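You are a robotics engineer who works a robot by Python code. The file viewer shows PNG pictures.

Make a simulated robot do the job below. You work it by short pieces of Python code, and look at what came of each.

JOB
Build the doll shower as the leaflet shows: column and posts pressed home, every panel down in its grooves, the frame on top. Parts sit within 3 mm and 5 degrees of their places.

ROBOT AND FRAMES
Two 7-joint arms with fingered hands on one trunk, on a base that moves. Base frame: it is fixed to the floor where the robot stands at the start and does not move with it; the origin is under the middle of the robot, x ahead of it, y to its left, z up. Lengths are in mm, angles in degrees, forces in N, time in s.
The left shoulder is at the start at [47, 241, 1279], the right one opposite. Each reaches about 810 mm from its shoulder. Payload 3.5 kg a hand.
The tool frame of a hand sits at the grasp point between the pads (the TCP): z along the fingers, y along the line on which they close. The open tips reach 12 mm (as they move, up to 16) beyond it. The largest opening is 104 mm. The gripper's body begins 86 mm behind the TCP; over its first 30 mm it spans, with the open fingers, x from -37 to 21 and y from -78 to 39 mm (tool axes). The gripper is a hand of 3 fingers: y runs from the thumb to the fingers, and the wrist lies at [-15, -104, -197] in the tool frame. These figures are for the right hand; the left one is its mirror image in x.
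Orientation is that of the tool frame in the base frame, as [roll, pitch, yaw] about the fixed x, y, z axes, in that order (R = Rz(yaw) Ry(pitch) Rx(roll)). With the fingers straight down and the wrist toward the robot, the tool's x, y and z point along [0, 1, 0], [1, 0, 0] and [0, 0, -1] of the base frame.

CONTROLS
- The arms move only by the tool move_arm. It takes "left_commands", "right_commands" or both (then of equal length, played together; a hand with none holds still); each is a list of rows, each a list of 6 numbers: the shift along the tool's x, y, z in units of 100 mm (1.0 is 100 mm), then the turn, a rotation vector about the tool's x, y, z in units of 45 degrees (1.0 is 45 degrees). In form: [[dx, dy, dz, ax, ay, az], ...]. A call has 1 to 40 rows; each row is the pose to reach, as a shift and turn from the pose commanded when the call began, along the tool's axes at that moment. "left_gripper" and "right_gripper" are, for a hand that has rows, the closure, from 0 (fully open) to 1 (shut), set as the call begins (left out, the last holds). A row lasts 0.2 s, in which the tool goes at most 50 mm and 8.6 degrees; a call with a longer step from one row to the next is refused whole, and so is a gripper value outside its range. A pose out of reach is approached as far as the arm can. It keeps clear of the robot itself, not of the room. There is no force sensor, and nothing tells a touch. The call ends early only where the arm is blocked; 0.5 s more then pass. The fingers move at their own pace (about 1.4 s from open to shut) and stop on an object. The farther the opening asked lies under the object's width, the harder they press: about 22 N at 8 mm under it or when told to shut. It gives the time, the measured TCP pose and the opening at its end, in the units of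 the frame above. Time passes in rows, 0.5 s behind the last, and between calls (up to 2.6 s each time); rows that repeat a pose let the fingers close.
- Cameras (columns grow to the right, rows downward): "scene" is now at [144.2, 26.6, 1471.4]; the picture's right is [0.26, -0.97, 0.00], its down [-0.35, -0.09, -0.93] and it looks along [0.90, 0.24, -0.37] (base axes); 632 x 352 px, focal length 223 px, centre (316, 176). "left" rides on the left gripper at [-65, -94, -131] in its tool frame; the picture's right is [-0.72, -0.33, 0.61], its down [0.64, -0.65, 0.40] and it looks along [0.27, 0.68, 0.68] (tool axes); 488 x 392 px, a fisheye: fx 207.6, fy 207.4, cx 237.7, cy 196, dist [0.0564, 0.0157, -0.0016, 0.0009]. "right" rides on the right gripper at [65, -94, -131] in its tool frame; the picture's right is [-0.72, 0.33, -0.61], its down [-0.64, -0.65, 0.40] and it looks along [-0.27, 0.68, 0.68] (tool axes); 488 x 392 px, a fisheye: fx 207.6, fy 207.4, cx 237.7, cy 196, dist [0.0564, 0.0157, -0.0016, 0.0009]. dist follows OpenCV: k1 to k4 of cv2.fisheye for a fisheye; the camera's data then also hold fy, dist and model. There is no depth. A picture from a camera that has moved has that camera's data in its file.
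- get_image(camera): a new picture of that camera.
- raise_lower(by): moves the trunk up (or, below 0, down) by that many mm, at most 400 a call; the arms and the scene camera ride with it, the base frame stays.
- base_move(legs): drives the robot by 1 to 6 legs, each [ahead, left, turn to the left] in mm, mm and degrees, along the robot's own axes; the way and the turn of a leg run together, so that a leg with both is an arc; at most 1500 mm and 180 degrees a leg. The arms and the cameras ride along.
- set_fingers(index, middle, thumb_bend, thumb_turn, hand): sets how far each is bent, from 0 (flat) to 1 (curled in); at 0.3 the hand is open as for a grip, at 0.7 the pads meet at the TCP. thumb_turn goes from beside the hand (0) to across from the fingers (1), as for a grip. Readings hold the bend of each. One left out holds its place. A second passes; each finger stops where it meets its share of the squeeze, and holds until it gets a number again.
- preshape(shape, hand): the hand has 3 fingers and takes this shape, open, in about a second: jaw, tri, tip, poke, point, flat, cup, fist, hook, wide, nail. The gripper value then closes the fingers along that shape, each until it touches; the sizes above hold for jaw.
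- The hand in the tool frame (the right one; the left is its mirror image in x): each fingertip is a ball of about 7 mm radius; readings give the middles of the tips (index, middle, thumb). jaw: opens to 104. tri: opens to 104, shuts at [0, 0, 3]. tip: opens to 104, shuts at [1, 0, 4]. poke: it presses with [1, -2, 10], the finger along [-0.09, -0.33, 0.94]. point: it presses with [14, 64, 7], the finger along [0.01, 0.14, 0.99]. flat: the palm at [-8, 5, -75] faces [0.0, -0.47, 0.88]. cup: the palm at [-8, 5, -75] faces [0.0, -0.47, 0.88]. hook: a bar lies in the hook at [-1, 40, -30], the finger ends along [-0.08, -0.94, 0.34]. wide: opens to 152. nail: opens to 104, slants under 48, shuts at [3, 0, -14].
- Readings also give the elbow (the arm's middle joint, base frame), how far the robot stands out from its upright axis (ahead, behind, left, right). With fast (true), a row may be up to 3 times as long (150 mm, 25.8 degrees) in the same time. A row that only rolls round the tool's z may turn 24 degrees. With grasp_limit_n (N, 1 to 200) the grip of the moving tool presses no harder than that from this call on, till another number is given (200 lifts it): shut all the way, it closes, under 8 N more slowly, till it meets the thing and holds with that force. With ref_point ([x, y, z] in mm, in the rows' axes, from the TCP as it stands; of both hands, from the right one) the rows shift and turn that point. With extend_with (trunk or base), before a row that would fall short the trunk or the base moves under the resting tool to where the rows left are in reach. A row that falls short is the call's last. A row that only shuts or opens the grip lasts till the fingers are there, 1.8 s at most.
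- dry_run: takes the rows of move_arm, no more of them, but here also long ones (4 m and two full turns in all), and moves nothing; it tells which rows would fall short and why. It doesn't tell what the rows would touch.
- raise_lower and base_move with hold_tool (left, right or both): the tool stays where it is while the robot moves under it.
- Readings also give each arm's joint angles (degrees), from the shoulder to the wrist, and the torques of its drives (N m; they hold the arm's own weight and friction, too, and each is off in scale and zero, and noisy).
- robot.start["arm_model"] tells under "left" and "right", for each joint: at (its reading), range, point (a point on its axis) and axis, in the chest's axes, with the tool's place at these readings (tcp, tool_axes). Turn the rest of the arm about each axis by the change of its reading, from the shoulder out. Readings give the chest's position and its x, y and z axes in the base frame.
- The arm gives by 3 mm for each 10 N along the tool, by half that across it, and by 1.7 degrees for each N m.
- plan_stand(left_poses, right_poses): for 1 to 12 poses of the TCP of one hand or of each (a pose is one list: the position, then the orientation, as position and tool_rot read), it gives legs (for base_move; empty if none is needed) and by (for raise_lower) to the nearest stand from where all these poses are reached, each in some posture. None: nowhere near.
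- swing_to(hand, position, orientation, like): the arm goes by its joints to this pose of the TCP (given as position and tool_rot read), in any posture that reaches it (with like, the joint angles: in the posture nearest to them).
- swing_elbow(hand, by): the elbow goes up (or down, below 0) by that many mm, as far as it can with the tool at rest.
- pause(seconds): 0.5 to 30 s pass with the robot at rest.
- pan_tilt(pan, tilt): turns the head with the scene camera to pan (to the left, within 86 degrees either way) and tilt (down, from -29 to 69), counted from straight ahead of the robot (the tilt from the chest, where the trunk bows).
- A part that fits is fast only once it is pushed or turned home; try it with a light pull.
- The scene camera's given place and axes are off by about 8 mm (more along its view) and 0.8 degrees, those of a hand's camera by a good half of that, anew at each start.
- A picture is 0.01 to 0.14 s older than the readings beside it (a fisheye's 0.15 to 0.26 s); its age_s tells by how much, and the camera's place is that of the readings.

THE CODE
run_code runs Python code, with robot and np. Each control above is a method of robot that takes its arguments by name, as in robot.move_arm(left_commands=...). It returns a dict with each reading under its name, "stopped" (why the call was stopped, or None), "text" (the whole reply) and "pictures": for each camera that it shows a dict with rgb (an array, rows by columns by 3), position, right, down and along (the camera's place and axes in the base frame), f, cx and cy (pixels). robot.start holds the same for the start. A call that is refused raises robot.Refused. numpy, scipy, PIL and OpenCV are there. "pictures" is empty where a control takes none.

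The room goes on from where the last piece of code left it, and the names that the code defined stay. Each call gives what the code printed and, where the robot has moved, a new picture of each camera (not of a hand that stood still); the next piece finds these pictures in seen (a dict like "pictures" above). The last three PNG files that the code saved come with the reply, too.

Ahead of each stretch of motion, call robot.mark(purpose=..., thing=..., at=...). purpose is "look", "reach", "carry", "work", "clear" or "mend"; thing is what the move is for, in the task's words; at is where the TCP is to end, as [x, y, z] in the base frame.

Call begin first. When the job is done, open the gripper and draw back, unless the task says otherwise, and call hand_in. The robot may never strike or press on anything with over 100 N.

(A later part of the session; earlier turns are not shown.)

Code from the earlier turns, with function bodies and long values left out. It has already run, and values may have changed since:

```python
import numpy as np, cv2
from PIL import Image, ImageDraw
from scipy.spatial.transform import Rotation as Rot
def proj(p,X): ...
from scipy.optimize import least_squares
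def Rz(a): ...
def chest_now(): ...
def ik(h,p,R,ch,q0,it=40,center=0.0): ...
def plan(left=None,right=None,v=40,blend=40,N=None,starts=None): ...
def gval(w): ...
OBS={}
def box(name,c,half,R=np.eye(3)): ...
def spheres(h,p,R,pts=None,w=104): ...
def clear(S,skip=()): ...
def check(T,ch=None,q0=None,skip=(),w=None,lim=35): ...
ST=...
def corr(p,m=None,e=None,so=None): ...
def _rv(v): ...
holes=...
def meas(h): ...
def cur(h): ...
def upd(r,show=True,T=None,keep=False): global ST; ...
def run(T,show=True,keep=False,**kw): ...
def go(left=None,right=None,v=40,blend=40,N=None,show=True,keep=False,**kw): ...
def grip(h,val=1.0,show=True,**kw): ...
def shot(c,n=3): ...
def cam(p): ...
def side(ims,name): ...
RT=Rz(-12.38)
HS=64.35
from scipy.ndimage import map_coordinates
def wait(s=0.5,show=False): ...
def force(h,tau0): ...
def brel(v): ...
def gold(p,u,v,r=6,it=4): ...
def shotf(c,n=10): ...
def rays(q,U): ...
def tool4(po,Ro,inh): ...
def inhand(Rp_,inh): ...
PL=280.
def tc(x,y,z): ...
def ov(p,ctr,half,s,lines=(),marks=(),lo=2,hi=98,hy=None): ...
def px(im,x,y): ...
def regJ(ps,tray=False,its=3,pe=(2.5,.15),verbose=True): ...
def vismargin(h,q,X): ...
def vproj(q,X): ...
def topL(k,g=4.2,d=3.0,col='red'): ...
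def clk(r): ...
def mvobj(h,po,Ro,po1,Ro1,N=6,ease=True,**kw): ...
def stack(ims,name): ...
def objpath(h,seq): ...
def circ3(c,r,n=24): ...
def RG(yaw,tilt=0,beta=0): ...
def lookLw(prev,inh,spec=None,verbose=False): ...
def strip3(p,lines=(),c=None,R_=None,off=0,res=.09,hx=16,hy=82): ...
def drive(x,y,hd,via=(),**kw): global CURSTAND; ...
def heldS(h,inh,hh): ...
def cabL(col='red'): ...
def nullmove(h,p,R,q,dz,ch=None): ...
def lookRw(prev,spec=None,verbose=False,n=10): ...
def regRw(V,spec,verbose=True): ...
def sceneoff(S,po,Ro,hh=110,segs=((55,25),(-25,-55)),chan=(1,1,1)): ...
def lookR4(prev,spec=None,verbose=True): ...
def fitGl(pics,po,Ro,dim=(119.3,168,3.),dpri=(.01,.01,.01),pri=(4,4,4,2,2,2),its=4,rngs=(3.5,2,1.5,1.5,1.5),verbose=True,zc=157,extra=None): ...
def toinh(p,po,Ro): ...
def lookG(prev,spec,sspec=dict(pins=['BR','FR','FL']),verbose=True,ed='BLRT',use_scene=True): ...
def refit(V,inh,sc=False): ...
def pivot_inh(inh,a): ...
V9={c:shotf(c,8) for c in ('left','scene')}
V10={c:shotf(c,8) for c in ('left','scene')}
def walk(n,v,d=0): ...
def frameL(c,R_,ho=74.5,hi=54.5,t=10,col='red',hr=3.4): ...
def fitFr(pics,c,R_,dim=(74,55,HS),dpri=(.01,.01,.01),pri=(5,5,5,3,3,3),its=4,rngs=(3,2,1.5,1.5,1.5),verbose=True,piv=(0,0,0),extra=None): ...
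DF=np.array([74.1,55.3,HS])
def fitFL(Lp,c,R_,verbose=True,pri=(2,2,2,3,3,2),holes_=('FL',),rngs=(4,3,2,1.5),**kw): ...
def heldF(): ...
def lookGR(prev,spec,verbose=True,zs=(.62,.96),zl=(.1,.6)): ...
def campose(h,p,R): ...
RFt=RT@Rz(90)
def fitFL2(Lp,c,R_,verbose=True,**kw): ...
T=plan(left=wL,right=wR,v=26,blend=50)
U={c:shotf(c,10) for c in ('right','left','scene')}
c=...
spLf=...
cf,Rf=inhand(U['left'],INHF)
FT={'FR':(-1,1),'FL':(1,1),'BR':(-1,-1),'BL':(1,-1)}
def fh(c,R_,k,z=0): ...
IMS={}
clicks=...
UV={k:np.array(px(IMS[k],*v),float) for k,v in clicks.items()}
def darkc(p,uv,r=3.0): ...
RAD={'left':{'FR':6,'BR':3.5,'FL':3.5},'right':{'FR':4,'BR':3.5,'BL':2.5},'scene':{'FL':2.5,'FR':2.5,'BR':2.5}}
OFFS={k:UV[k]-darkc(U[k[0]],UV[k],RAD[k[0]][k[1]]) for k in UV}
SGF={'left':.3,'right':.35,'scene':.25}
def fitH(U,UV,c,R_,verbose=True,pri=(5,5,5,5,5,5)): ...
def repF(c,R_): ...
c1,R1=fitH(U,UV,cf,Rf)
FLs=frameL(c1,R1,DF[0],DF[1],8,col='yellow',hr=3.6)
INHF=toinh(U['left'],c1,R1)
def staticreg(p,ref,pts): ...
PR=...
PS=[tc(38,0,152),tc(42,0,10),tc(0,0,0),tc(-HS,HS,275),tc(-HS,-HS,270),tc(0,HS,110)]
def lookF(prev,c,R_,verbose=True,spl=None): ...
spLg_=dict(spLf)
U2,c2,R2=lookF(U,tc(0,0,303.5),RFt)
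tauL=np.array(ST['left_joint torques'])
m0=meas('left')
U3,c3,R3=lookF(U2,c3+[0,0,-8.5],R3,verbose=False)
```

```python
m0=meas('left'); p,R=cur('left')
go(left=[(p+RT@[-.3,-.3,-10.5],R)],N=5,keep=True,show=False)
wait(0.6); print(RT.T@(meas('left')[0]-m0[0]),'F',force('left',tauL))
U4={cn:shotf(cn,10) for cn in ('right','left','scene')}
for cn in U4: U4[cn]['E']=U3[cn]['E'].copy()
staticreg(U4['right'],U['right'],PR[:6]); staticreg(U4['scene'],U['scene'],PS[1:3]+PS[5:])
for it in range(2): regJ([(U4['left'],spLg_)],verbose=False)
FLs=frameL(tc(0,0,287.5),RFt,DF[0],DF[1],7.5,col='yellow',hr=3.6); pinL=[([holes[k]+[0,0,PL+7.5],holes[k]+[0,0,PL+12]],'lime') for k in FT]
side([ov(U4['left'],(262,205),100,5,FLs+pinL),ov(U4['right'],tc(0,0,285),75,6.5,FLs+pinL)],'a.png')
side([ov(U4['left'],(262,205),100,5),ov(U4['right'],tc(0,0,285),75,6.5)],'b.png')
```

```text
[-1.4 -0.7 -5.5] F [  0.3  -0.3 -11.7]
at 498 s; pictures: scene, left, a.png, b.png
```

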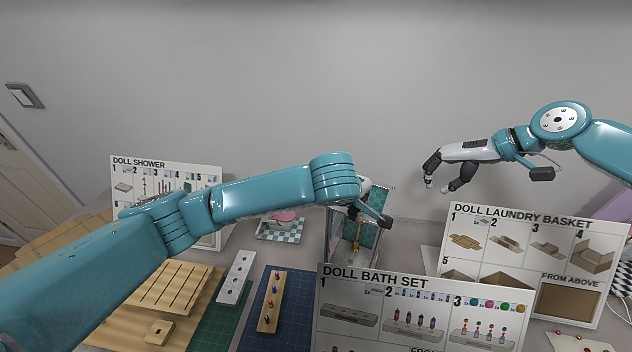

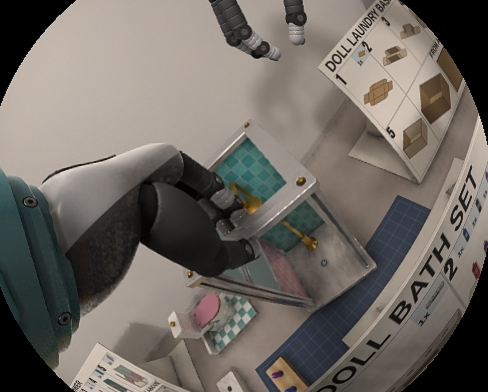

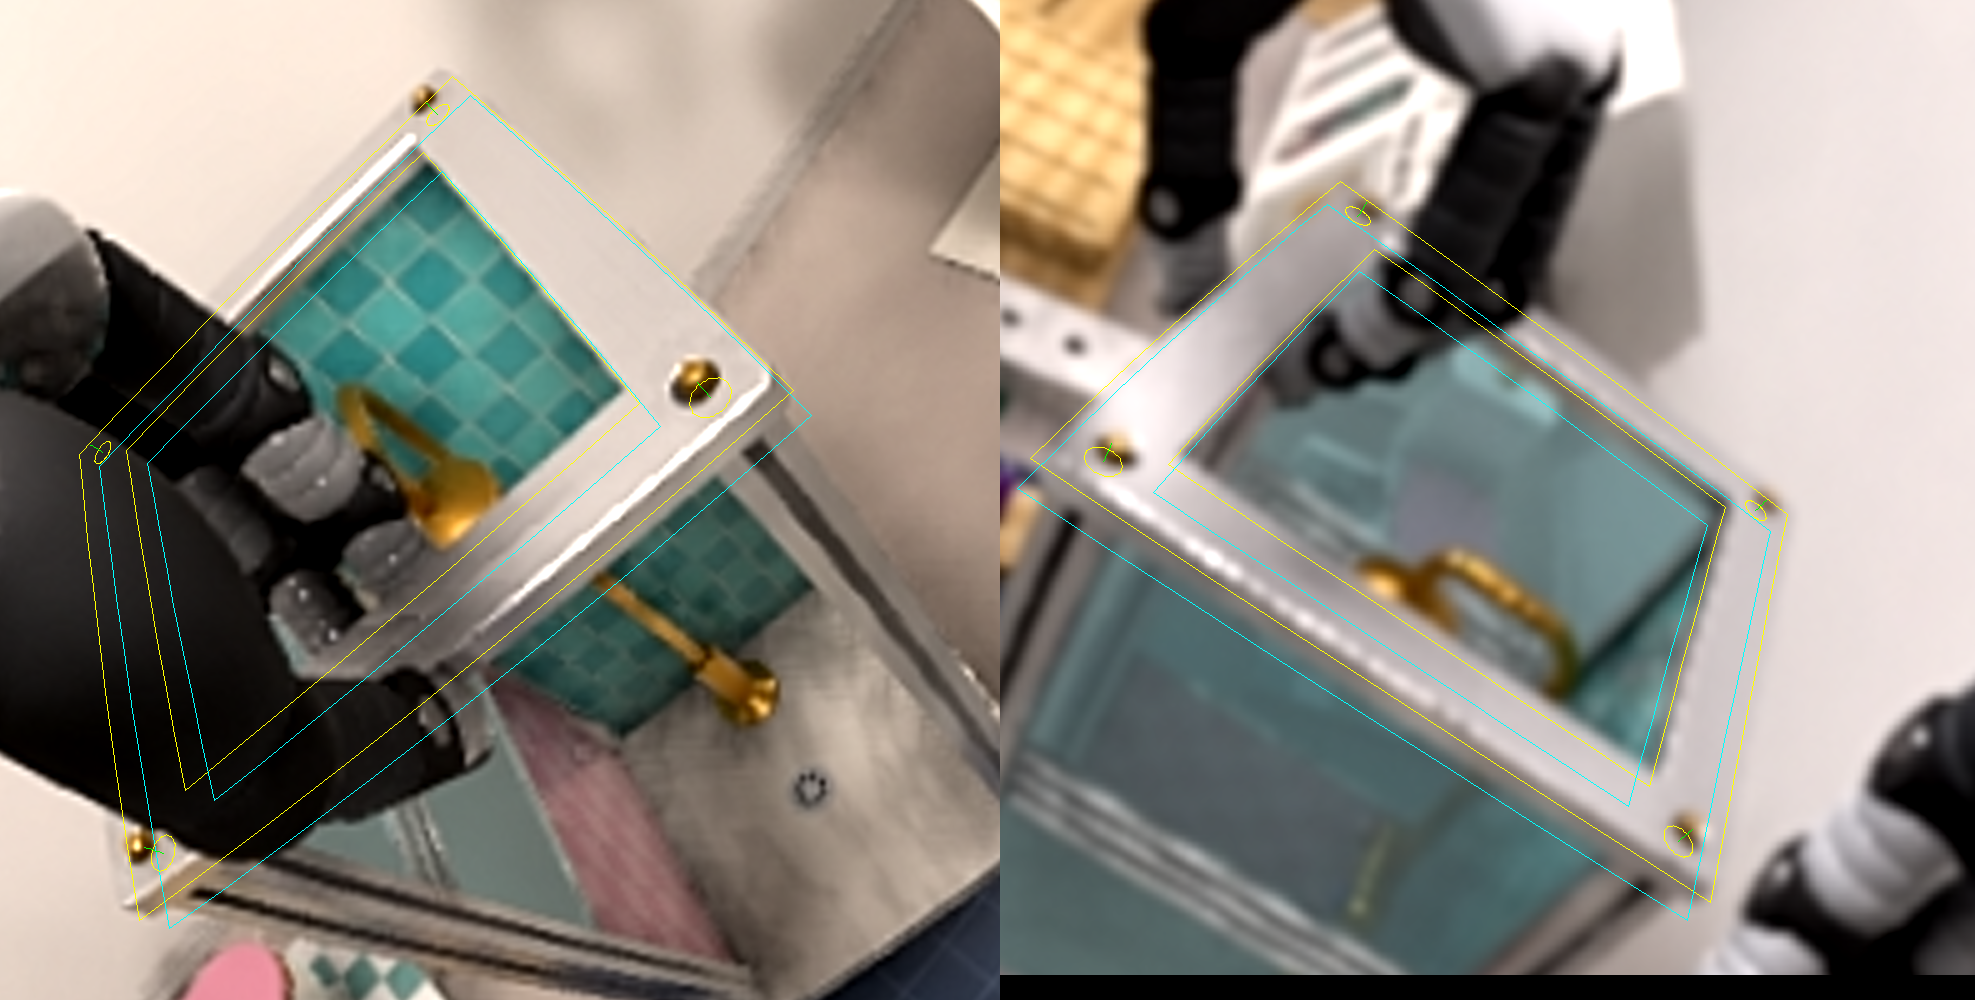

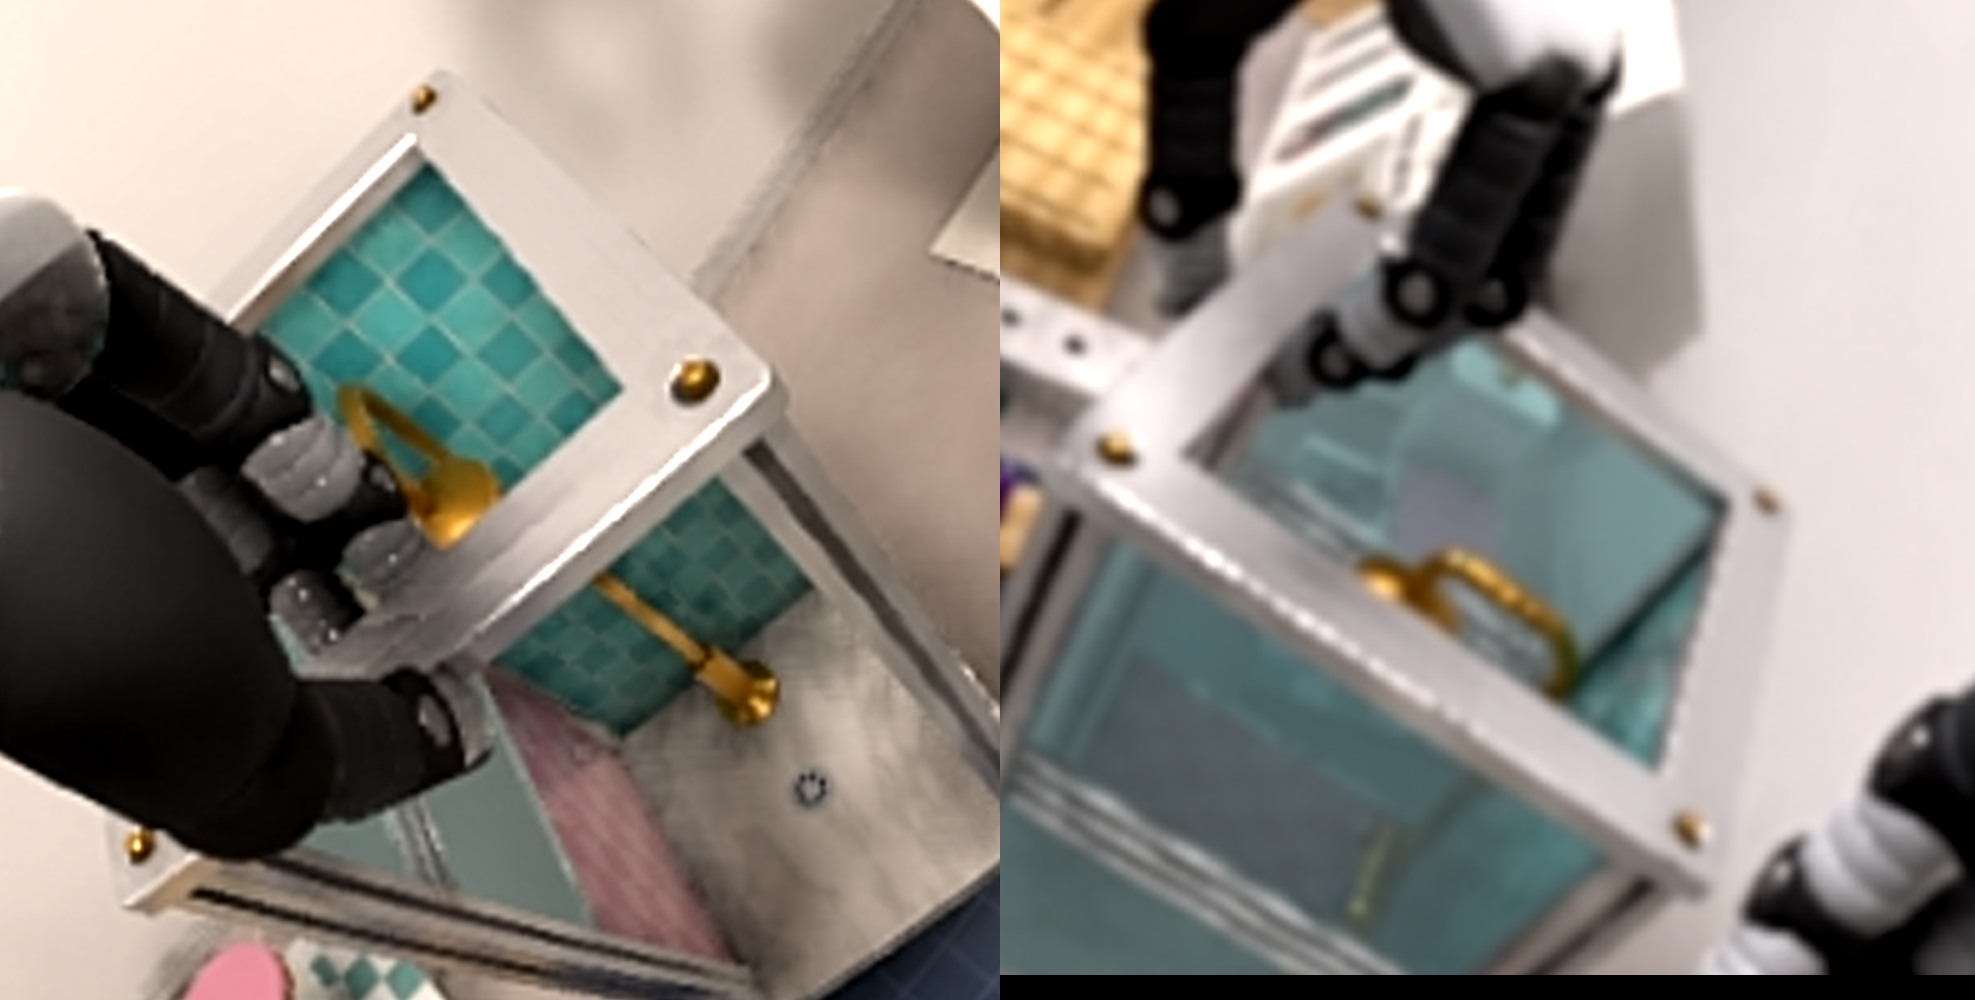

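```python
# frame pose now, from top-face edges and pin tops
Lp=U4['left']
c4,R4=inhand(Lp,INHF); repF(c4,R4)
for k in ('FR','BR','FL','BL'):
    ps=[]
    for cn in ('left','right'):
        if (cn,k)==('left','BL'): continue
        q=cam(U4[cn]); X=holes[k]+[0,0,PL+12]; g=gold(U4[cn],*proj(q,X),6 if cn=='left' else 4)[1:3]; d=rays(q,np.array([g]))[0]; o=q['position']
        t=((holes[k]-o)[:2]@d[:2])/(d[:2]@d[:2]); Y=o+t*d; ps.append((cn,np.round(RT.T@(Y-holes[k]),1).tolist()))
    print(k,ps)
# thickness: profile across the front side face in the hover picture
Lh=U['left']; q=cam(Lh)
def sideview(p,c,R_,name,x0=-80,x1=0,z0=-25,z1=15,res=.05,y=74.1):
    xs=np.arange(x0,x1,res); zs=np.arange(z1,z0,-res); X=c+np.stack(np.broadcast_arrays(xs[None,:],y,zs[:,None]),-1)@R_.T
    Uv=vproj(cam(p),X.reshape(-1,3)).reshape(len(zs),len(xs),2).astype(np.float32); A=cv2.remap(p['f32'].astype(np.float32),Uv[...,0],Uv[...,1],cv2.INTER_CUBIC)
    im=Image.fromarray(np.clip(A*255/np.percentile(A,99),0,255).astype(np.uint8)); D=ImageDraw.Draw(im)
    for z in range(int(z0),int(z1)):
        yy=(z1-z)/res; D.line([(0,yy),(40 if z%5==0 else 15,yy)],fill='red'); D.line([(im.width/2,yy),(im.width/2+(40 if z%5==0 else 15),yy)],fill='red')
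        if z%5==0: D.text((44,yy-5),str(z),fill='red')
    return im
stack([sideview(Lh,c1,R1,'',z0=-16,z1=8),sideview(Lp,tc(0,0,280),RFt,'',z0=-12,z1=20)],'a.png')
```

```text
centre [-0.   0.2  4.4] rot(tray) [0.01, -0.67, 0.01] {'FR': [0.1, 0.2, 3.7], 'FL': [0.1, 0.2, 3.7], 'BR': [0.1, 0.2, 5.2], 'BL': [0.1, 0.2, 5.2]}
FR [('left', [-0.0, -0.2, 292.7]), ('right', [0.8, 0.2, 291.2])]
BR [('left', [-0.0, -0.4, 293.6]), ('right', [-0.8, 0.4, 291.6])]
FL [('left', [0.2, -0.1, 293.3]), ('right', [0.6, 0.1, 291.7])]
BL [('right', [0.0, -0.0, 292.2])]
at 498 s; pictures: a.png
```

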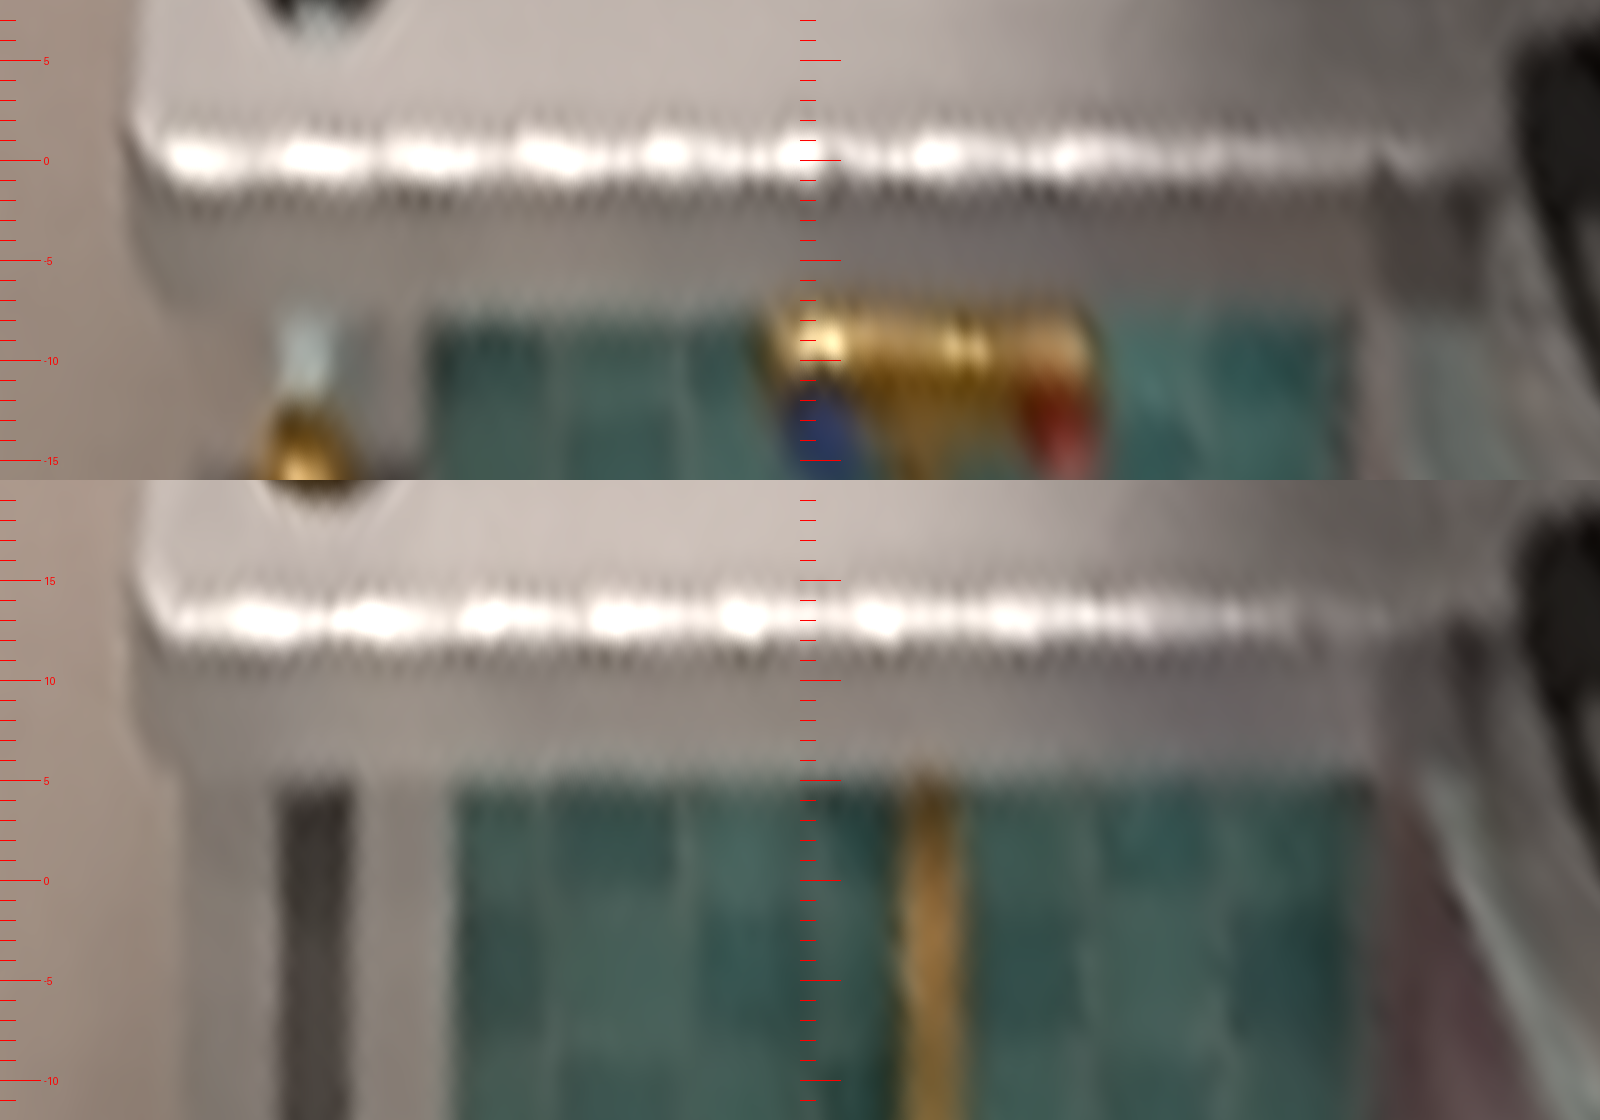

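```python
def pinM(k,L=12,r=2.65,ch=1.0,col='lime',off=(0,0,0)):
    c=holes[k]+np.array(off,float); return [(circ3(c+[0,0,PL],r),col),(circ3(c+[0,0,PL+L-ch],r),col),(circ3(c+[0,0,PL+L],r-ch),col)]
P10=V10['left']; P9=V9['left']
for P_ in (P9,P10): P_['E0']=P_['E'].copy()
a=ov(P9,holes['FL']+[0,0,PL+5],15,30,pinM('FL')+topL('FL',g=4.3,d=3.8),lo=0,hi=100); b=ov(P9,holes['FL']+[0,0,PL+5],15,30,lo=0,hi=100); side([a,b],'a.png')
a=ov(U['left'],holes['FR']+[0,0,PL+5],15,30,pinM('FR')+topL('FR',g=4.3,d=3.8),lo=0,hi=100); b=ov(U['left'],holes['FR']+[0,0,PL+5],15,30,lo=0,hi=100); side([a,b],'b.png')
a=ov(Lp,holes['FR']+[0,0,PL+12],10,30,lo=0,hi=100); b=ov(Lp,holes['FL']+[0,0,PL+12],10,30,lo=0,hi=100); c=ov(Lp,holes['BR']+[0,0,PL+12],10,30,lo=0,hi=100); side([a,b,c],'c.png'); print(a.info,b.info,c.info)
```

```text
Traceback (most recent call last):
  File "code365", line 6, in <module>
    a=ov(P9,holes['FL']+[0,0,PL+5],15,30,pinM('FL')+topL('FL',g=4.3,d=3.8),lo=0,hi=100); b=ov(P9,holes['FL']+[0,0,PL+5],15,30,lo=0,hi=100); side([a,b],'a.png')
  File "code210", line 11, in ov
    L_=np.array(L_,float); pts=[f(L_[i]*(1-t)+L_[i+1]*t) for i in range(len(L_)-1) for t in np.linspace(0,1,9)]; D.line(pts,fill=col,width=1)
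ValueError: setting an array element with a sequence. The requested array has an inhomogeneous shape after 2 dimensions. The detected shape was (1, 2) + inhomogeneous part.
at 498 s; pictures: none, as the robot has not moved
```

```python
def ring(c,r): return [c+[r*np.cos(a),r*np.sin(a),0] for a in np.linspace(0,2*np.pi,17)]
def pinM(k,L=12,r=2.65,ch=1.0,col='lime',off=(0,0,0)):
    c=holes[k]+np.array(off,float); return [(ring(c+[0,0,PL],r),col),(ring(c+[0,0,PL+L-ch],r),col),(ring(c+[0,0,PL+L],r-ch),col)]
a=ov(P9,holes['FL']+[0,0,PL+5],15,30,pinM('FL')+topL('FL',g=4.3,d=3.8),lo=0,hi=100); b=ov(P9,holes['FL']+[0,0,PL+5],15,30,lo=0,hi=100); side([a,b],'a.png')
a=ov(U['left'],holes['FR']+[0,0,PL+5],15,30,pinM('FR')+topL('FR',g=4.3,d=3.8),lo=0,hi=100); b=ov(U['left'],holes['FR']+[0,0,PL+5],15,30,lo=0,hi=100); side([a,b],'b.png')
a=ov(Lp,holes['FR']+[0,0,PL+12],10,30,lo=0,hi=100); b=ov(Lp,holes['FL']+[0,0,PL+12],10,30,lo=0,hi=100); c=ov(Lp,holes['BR']+[0,0,PL+12],10,30,lo=0,hi=100); side([a,b,c],'c.png'); print(a.info,b.info,c.info)
```

```text
{'o': (291, 171, 30)} {'o': (181, 264, 30)} {'o': (237, 115, 30)}
at 498 s; pictures: a.png, b.png, c.png
```

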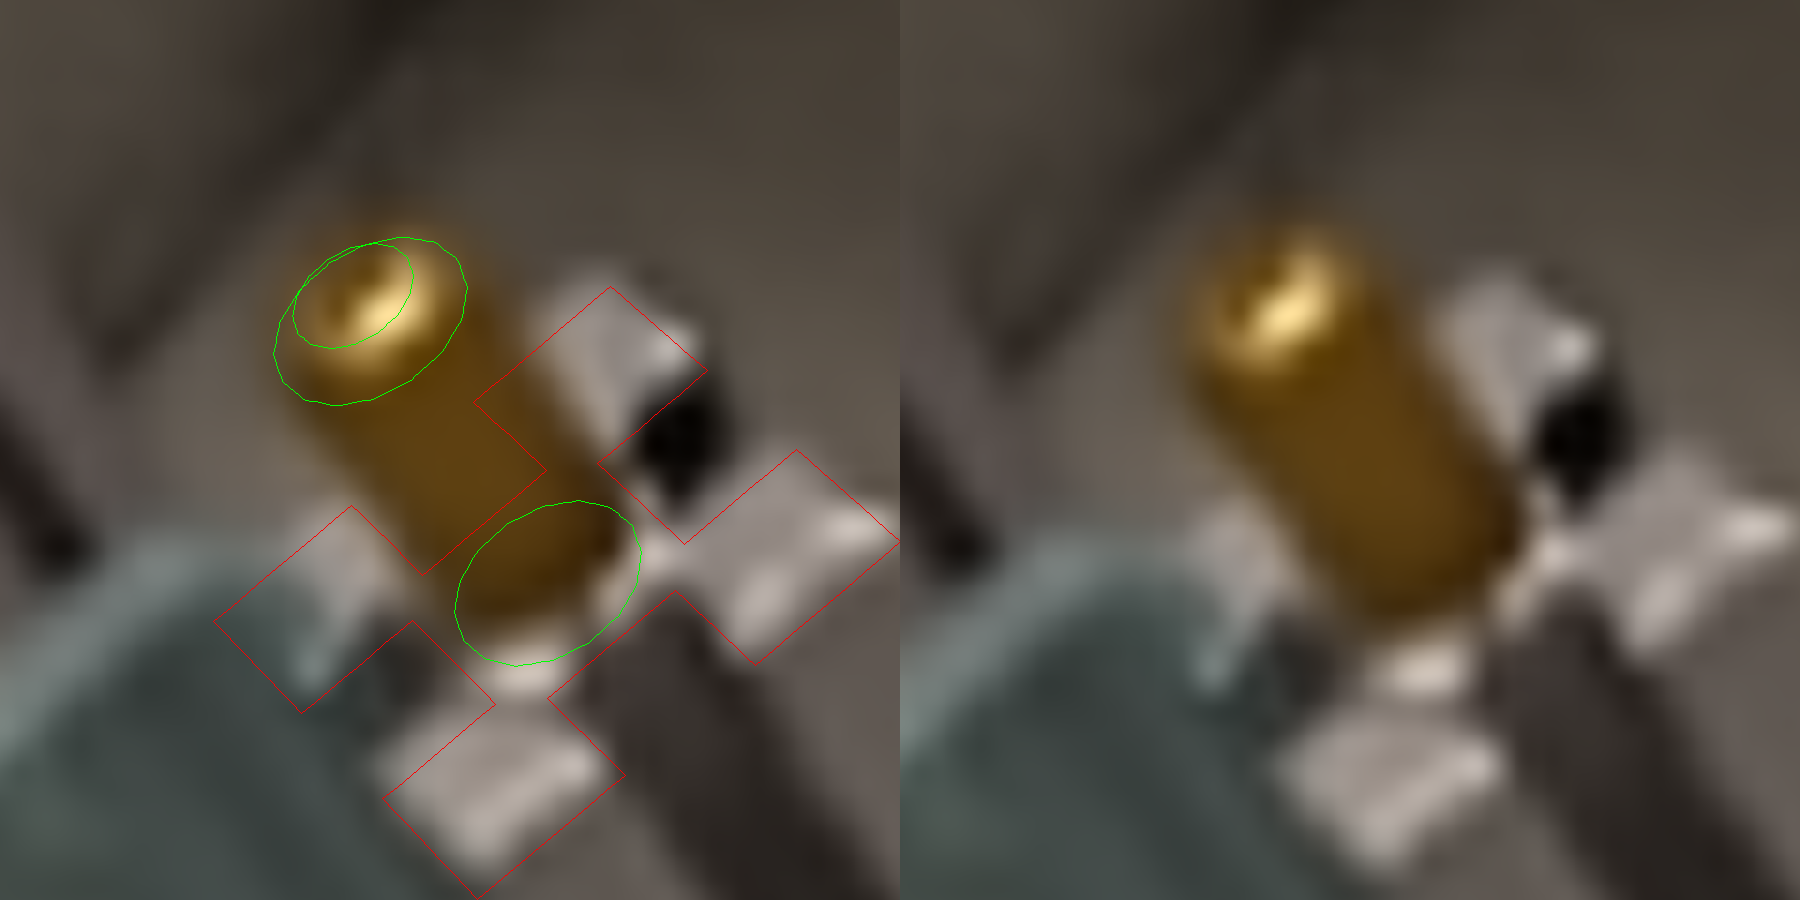

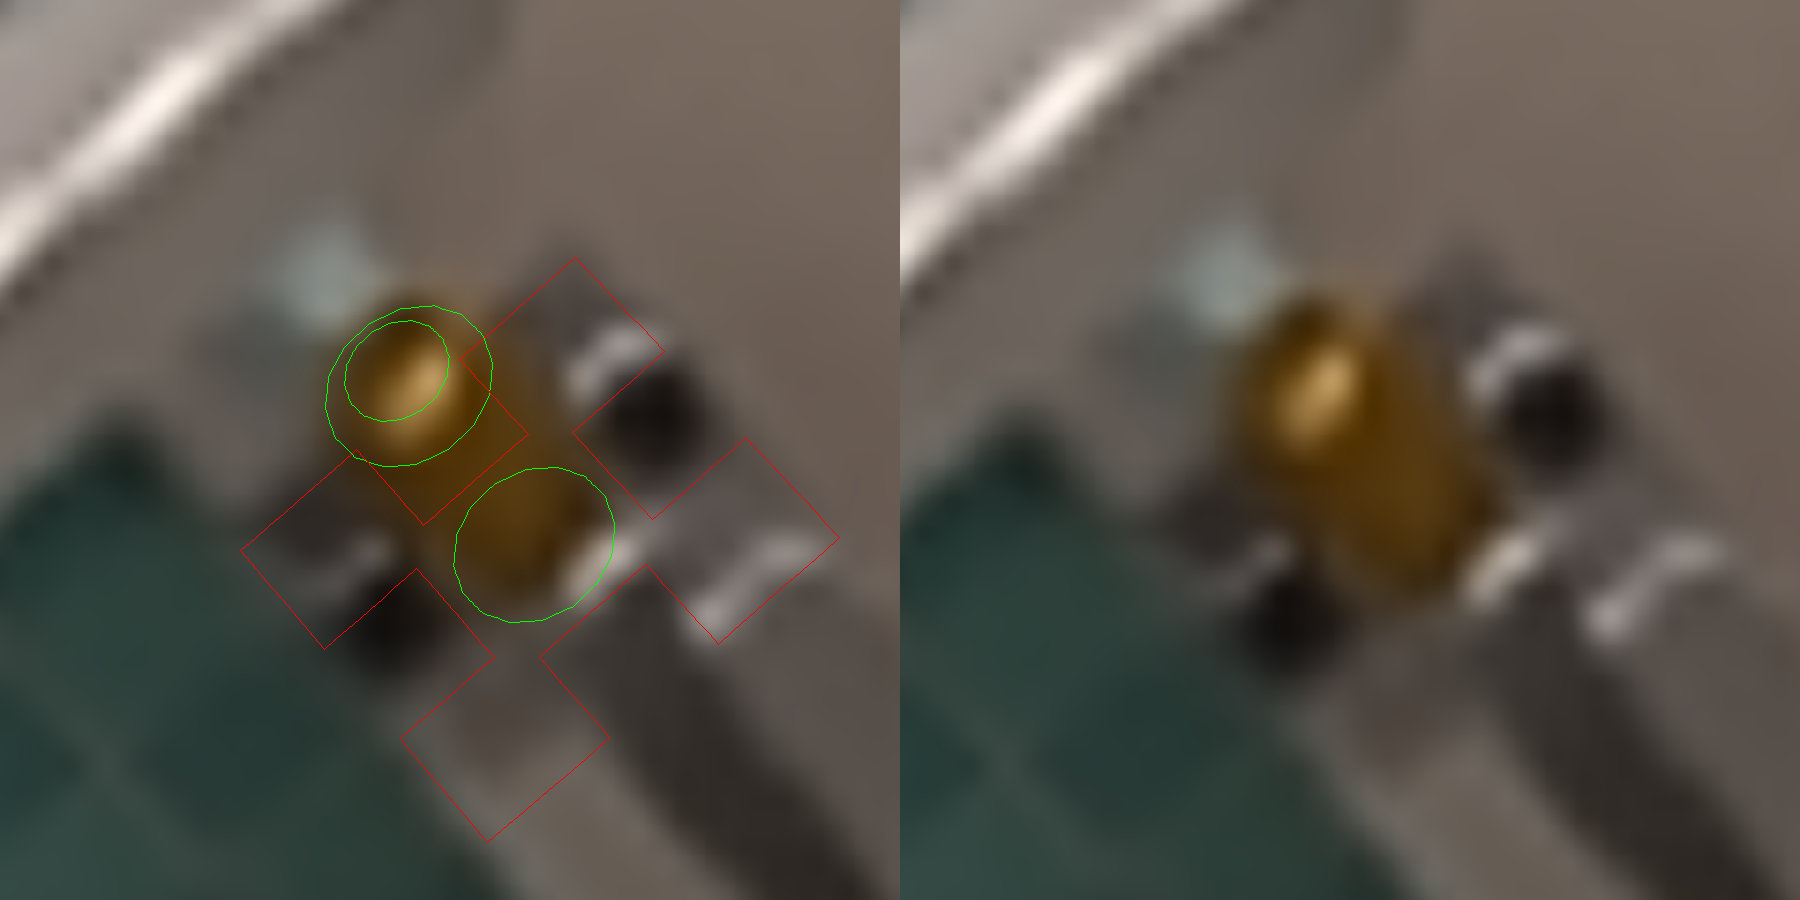

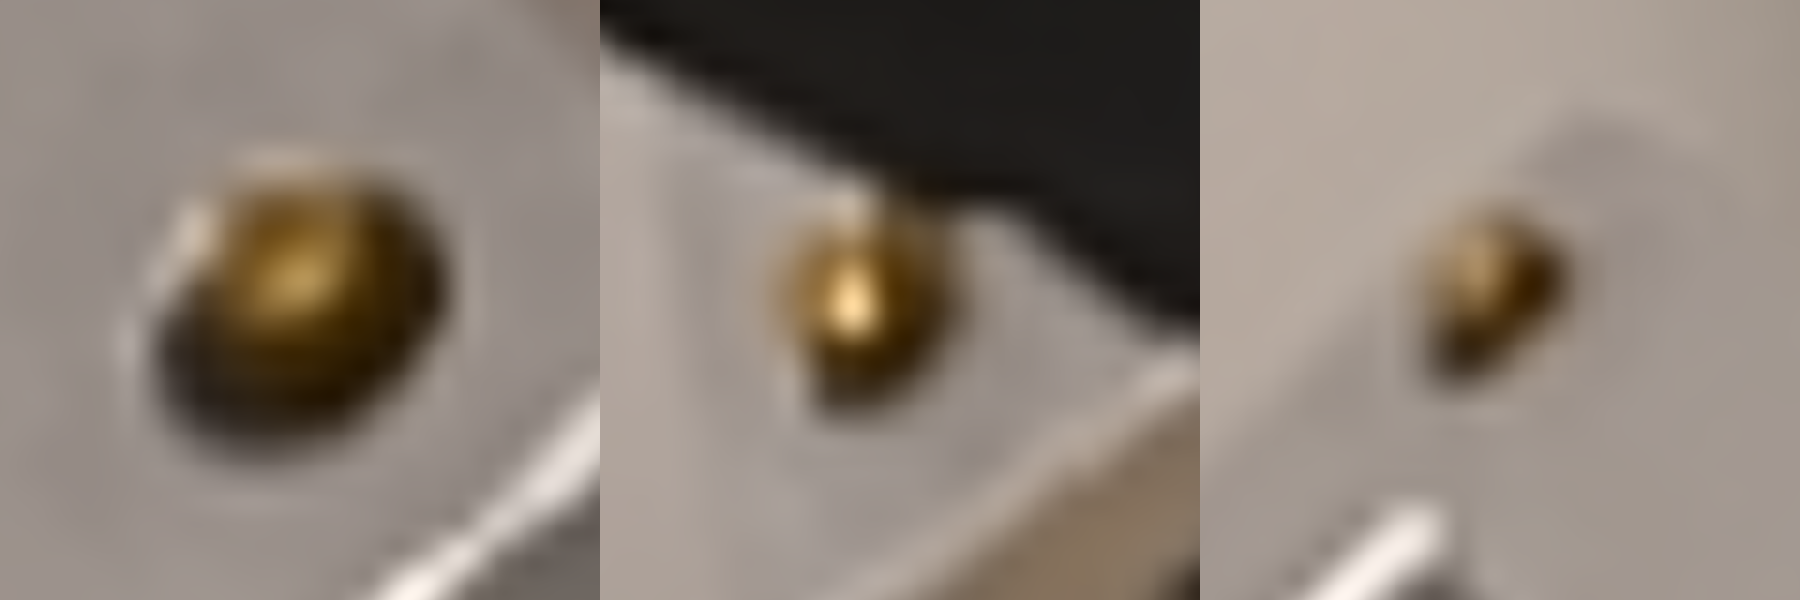

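```python
box('topframe',tc(0,0,286),[74.5,74.5,7],RT)
ch=chest_now(); p,R=cur('left')
TG2={k:holes[k]+[0,0,PL+2] for k in ('FL','BL','FR','BR')}; TG2['trayFL']=tc(-70,70,0)
for yaw,tilt in ((45,15),(58,15),(70,15),(45,28),(58,28)):
  for camp in ((-170,190,290),(-210,170,290)):
    Rr=RG(yaw,tilt); pp=tc(*camp)-Rr@[-65,-94,-131]; q=campose('left',pp,Rr); qq,e,pts=ik('left',pp,Rr,ch,np.array(ST['left_joint angles']))
    cl=clear(spheres('left',pp,Rr,pts,34)); k=min(cl,key=lambda k:cl[k][0])
    print(yaw,tilt,camp,np.round(pp),{k:round(vismargin('left',q,X)) for k,X in TG2.items()},np.round(qq),round(e,1),k,round(cl[k][0]),cl[k][1])
```

```text
45 15 (-170, 190, 290) [1034.  138.  986.] {'FL': 34, 'BL': 54, 'FR': -14, 'BR': 38, 'trayFL': 92} [ 63.  45. -77.  84.  80. -28. -13.] 0.1 topframe 82 finger
45 15 (-210, 170, 290) [990. 129. 986.] {'FL': 71, 'BL': 29, 'FR': 10, 'BR': 56, 'trayFL': 84} [ 61.  50. -77.  97.  65. -28.   4.] 0.1 pFL 59 finger
58 15 (-170, 190, 290) [1040.  170.  986.] {'FL': 1, 'BL': 55, 'FR': -47, 'BR': 4, 'trayFL': 70} [ 59.  48. -73.  89.  55. -30.  16.] 0.0 tank 95 thumb
58 15 (-210, 170, 290) [996. 160. 986.] {'FL': 36, 'BL': 74, 'FR': -23, 'BR': 21, 'trayFL': 100} [ 54.  53. -71. 101.  44. -33.  28.] 0.1 topframe 95 finger
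70 15 (-170, 190, 290) [1039.  199.  986.] {'FL': -29, 'BL': 23, 'FR': -93, 'BR': -27, 'trayFL': 46} [ 54.  50. -67.  94.  37. -37.  37.] 0.0 tank 74 finger
70 15 (-210, 170, 290) [995. 189. 986.] {'FL': 6, 'BL': 41, 'FR': -53, 'BR': -10, 'trayFL': 78} [ 50.  55. -67. 106.  29. -40.  46.] 0.0 tank 92 finger
45 28 (-170, 190, 290) [1048.  124. 1017.] {'FL': 72, 'BL': 45, 'FR': 24, 'BR': 75, 'trayFL': 46} [  91.   43. -123.   86.   78.    9.   12.] 0.1 topframe 72 finger
45 28 (-210, 170, 290) [1004.  115. 1017.] {'FL': 73, 'BL': 19, 'FR': 48, 'BR': 91, 'trayFL': 72} [ 65.  53. -86.  98.  55. -10.  16.] 0.0 topframe 53 finger
58 28 (-170, 190, 290) [1057.  159. 1017.] {'FL': 39, 'BL': 91, 'FR': -19, 'BR': 42, 'trayFL': 25} [ 58.  50. -74.  91.  40. -16.  31.] 0.0 topframe 110 finger
58 28 (-210, 170, 290) [1013.  150. 1017.] {'FL': 74, 'BL': 67, 'FR': 14, 'BR': 59, 'trayFL': 56} [ 51.  54. -68. 103.  26. -22.  42.] 0.0 topframe 91 finger
at 498 s; pictures: none, as the robot has not moved
```

```python
import inspect
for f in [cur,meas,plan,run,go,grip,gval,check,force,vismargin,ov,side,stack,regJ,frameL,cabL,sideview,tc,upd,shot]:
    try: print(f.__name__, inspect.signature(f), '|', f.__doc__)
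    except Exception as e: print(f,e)
print(cur('left')); print(cur('right'))
print(meas('left')); print(meas('right'))
print([k for k in OBS] if isinstance(OBS,dict) else [o[0] if isinstance(o,(list,tuple)) else o for o in OBS])
```

```text
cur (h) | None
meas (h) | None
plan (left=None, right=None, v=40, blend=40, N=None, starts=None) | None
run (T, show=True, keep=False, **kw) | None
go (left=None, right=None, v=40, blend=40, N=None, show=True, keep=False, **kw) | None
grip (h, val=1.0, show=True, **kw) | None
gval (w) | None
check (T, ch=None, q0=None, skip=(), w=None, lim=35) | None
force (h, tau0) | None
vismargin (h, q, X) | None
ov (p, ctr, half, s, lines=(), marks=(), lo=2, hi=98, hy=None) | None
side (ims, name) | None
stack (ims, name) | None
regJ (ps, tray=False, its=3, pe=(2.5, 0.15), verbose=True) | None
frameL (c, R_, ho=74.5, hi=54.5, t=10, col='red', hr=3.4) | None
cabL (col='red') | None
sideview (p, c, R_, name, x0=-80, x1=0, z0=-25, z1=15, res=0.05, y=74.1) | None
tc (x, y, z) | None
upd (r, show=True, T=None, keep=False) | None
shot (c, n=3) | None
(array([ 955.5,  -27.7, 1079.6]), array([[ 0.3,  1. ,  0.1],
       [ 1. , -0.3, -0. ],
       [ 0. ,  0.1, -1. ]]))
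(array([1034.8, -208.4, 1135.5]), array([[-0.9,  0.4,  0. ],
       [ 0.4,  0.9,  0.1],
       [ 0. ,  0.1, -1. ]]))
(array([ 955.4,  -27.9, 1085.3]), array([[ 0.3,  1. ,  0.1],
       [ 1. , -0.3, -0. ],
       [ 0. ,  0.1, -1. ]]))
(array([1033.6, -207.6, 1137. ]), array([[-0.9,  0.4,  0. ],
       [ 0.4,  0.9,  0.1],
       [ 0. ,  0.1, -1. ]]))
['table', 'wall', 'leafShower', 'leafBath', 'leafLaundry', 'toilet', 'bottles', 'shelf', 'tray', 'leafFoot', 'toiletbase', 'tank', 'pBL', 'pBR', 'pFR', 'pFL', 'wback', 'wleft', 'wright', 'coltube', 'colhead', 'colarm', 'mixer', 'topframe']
at 498 s; pictures: none, as the robot has not moved
```

```python
pL,RL=cur('left'); pR,RR=cur('right')
print(gval(34), gval(60), gval(104))
pfin=np.array([1013,150,1017.]); Rfin=RG(58,28)
wpL=[(pL+[0,0,30],RL),(pL+[0,0,62],RL),(tc(-70,200,345),RG(66,14)),(pfin,Rfin)]
pRf=brel([440,-230,1200])
print(pRf)
wpR=[(pR+np.array([-20,-25,25]),RR),(pRf,RR)]
T=plan(left=wpL,right=wpR,v=40)
print(type(T), [ (k,len(v)) for k,v in T.items()] if isinstance(T,dict) else len(T))
for i in range(len(T['left'])):
    print(i,np.round(T['left'][i][0],0),np.round(T['right'][i][0],0))
print(check(T,w=34))
```

```text
0.6730769230769231 0.42307692307692313 0.0
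Traceback (most recent call last):
  File "code370", line 3, in <module>
    pfin=np.array([1013,150,1017.]); Rfin=RG(58,28)
                                          ~~^^^^^^^
  File "code263", line 11, in RG
    return RD(yaw)@_rv(np.radians([-tilt,0,0]))@_rv(np.radians([0,beta,0]))
           ~~^^^^^
  File "code230", line 1, in <lambda>
    RD=lambda yaw:RR([180,0,yaw])
                  ~~^^^^^^^^^^^^^
TypeError: 'numpy.ndarray' object is not callable
at 498 s; pictures: none, as the robot has not moved
```

```python
from scipy.spatial.transform import Rotation as _Rot
RR=lambda rpy:_Rot.from_euler('xyz',rpy,degrees=True).as_matrix()
import dis
def gl(f):
    s=set(f.__code__.co_names)
    for c in f.__code__.co_consts:
        if hasattr(c,'co_names'): s|=set(c.co_names)
    return s
import types
for n,f in list(globals().items()):
    if isinstance(f,types.FunctionType) and gl(f)&{'RL','pL','pR','pfin','Rfin'}: print(n, gl(f)&{'RL','pL','pR','pfin','Rfin'})
p_l,R_l=cur('left'); p_r,R_r=cur('right')
pfin=np.array([1013,150,1017.]); Rfin=RG(58,28)
wpL=[(p_l+[0,0,30],R_l),(p_l+[0,0,62],R_l),(tc(-70,200,345),RG(66,14)),(pfin,Rfin)]
pRf=brel([440,-230,1200])
print(pRf)
wpR=[(p_r+np.array([-20,-25,25]),R_r),(pRf,R_r)]
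T=plan(left=wpL,right=wpR,v=40)
print(type(T), [ (k,len(v)) for k,v in T.items()] if isinstance(T,dict) else len(T))
for i in range(len(T['left'])):
    print(i,np.round(T['left'][i][0],0),np.round(T['right'][i][0],0))
print(check(T,w=34))
```

```text
[ 905.7 -260.3 1200. ]
<class 'dict'> [('left', 13), ('right', 13)]
0 [ 955.  -28. 1087.] [1033. -210. 1137.]
1 [ 955.  -28. 1109.] [1029. -216. 1143.]
2 [ 957.  -21. 1138.] [1021. -225. 1152.]
3 [ 964.   11. 1142.] [1012. -232. 1160.]
4 [ 972.   47. 1142.] [1000. -237. 1166.]
5 [ 980.   83. 1142.] [ 986. -241. 1171.]
6 [ 989.  119. 1143.] [ 972. -244. 1176.]
7 [ 997.  154. 1142.] [ 958. -247. 1181.]
8 [1002.  163. 1117.] [ 944. -251. 1186.]
9 [1006.  158. 1081.] [ 930. -254. 1191.]
10 [1010.  154. 1046.] [ 917. -258. 1196.]
11 [1012.  151. 1024.] [ 908. -260. 1199.]
12 [1013.  150. 1017.] [ 906. -260. 1200.]
Traceback (most recent call last):
  File "code371", line 22, in <module>
    print(check(T,w=34))
          ~~~~~^^^^^^^^
AttributeError: 'int' object has no attribute 'get'
at 498 s; pictures: none, as the robot has not moved
```

```python
print(check(T,w={'left':34,'right':17}))
print('---- without topframe')
print(check(T,w={'left':34,'right':17},skip=('topframe',)))
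print(np.round(RR([180,0,0]),2))
```

```text
left rows 13 ikerr 0.0 limit margin (23, 6) q [43.0, 52.0, -57.0, 103.0, 34.0, -25.0, 29.0] elbow [ 646.7  434.5 1171.6] {'colhead': (34, 'finger', 0), 'colarm': (34, 'finger', 0), 'topframe': (-8, 'finger', 0)}
right rows 13 ikerr 0.0 limit margin (38, 4) q [92.0, 67.0, -77.0, 106.0, 115.0, -63.0, -29.0] elbow [ 641.3 -535.1 1323. ] {}
arm-arm 131
{'left': array([ 42.8,  51.9, -57.5, 103.1,  33.8, -24.6,  29.1]), 'right': array([ 91.9,  66.8, -76.7, 105.9, 114.9, -62.9, -29. ])}
---- without topframe
left rows 13 ikerr 0.0 limit margin (23, 6) q [43.0, 52.0, -57.0, 103.0, 34.0, -25.0, 29.0] elbow [ 646.7  434.5 1171.6] {'colhead': (34, 'finger', 0), 'colarm': (34, 'finger', 0)}
right rows 13 ikerr 0.0 limit margin (38, 4) q [92.0, 67.0, -77.0, 106.0, 115.0, -63.0, -29.0] elbow [ 641.3 -535.1 1323. ] {}
arm-arm 131
{'left': array([ 42.8,  51.9, -57.5, 103.1,  33.8, -24.6,  29.1]), 'right': array([ 91.9,  66.8, -76.7, 105.9, 114.9, -62.9, -29. ])}
[[ 1.  0.  0.]
 [ 0. -1. -0.]
 [ 0.  0. -1.]]
at 498 s; pictures: none, as the robot has not moved
```

```python
robot.mark(purpose='clear',thing='frame',at=[float(x) for x in pfin])
d=R_l.T@np.array([0,0,4.5])/100
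r=robot.move_arm(left_commands=[[*map(float,d),0,0,0]],left_gripper=float(gval(36)))
upd(r,True)
print(cur('left')[0],meas('left')[0])
```

```text
t 498.5 base [458.0, -23.9, -0.5] chest [481.1, -27.1, 1320.1] trunk [-412.0, 342.0]
  left [956.8, -27.2, 1083.9] [174.9, -0.5, 74.7] w 19.6 q [66.4, 17.7, -68.6, 106.2, 30.2, -88.2, 59.5] el [773.5, 278.1, 1196.1]
  right [1035.3, -209.5, 1136.1] [172.6, -1.7, 155.6] w 17.6 q [87.1, 41.0, -79.4, 71.4, 113.2, -60.7, -42.4] el [743.2, -445.6, 1296.0]
[ 956.8  -27.2 1083.9] [ 956.8  -27.2 1083.9]
at 499 s; pictures: scene, left
```

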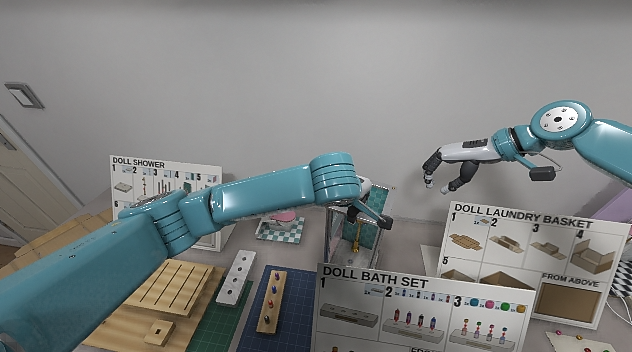

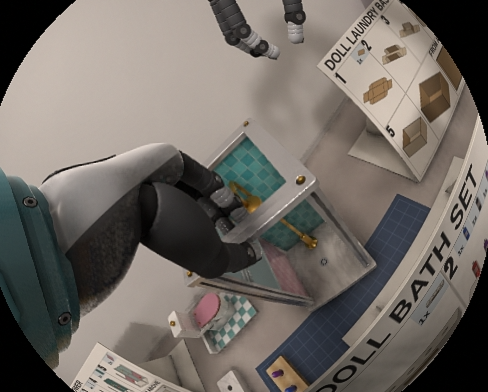

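```python
r=robot.get_image(camera='left')
print(r['text'][:1500])
p=shotf('left',6)
from PIL import Image
Image.fromarray(p['rgb']).crop((150,90,400,330)).resize((1000,960),Image.LANCZOS).save('a.png')
```

```text
taken
at 499 s; pictures: a.png
```

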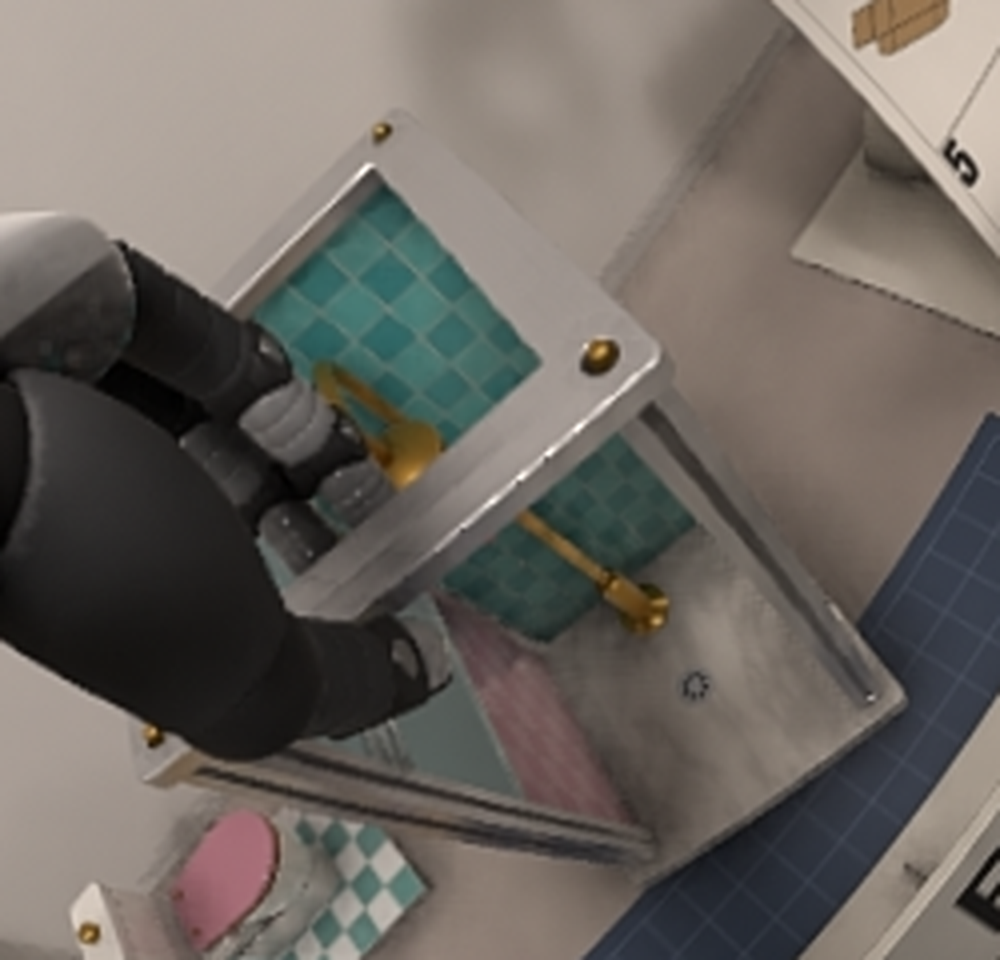

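```python
r=wait(0.5,True)
p_l,R_l=cur('left'); p_r,R_r=cur('right')
print(p_l)
```

```text
t 499.2 base [458.0, -23.9, -0.5] chest [480.9, -27.1, 1320.2] trunk [-412.0, 342.0]
  left [955.8, -26.9, 1084.8] [174.8, -0.5, 74.8] w 36.2 q [66.4, 17.7, -68.5, 106.2, 30.3, -88.2, 59.4] el [773.5, 278.1, 1196.1]
  right [1035.2, -209.6, 1136.3] [172.6, -1.7, 155.6] w 17.6 q [87.1, 41.0, -79.4, 71.4, 113.2, -60.7, -42.4] el [743.2, -445.6, 1296.0]
[ 956.8  -27.2 1083.9]
at 499 s; pictures: scene, left
```

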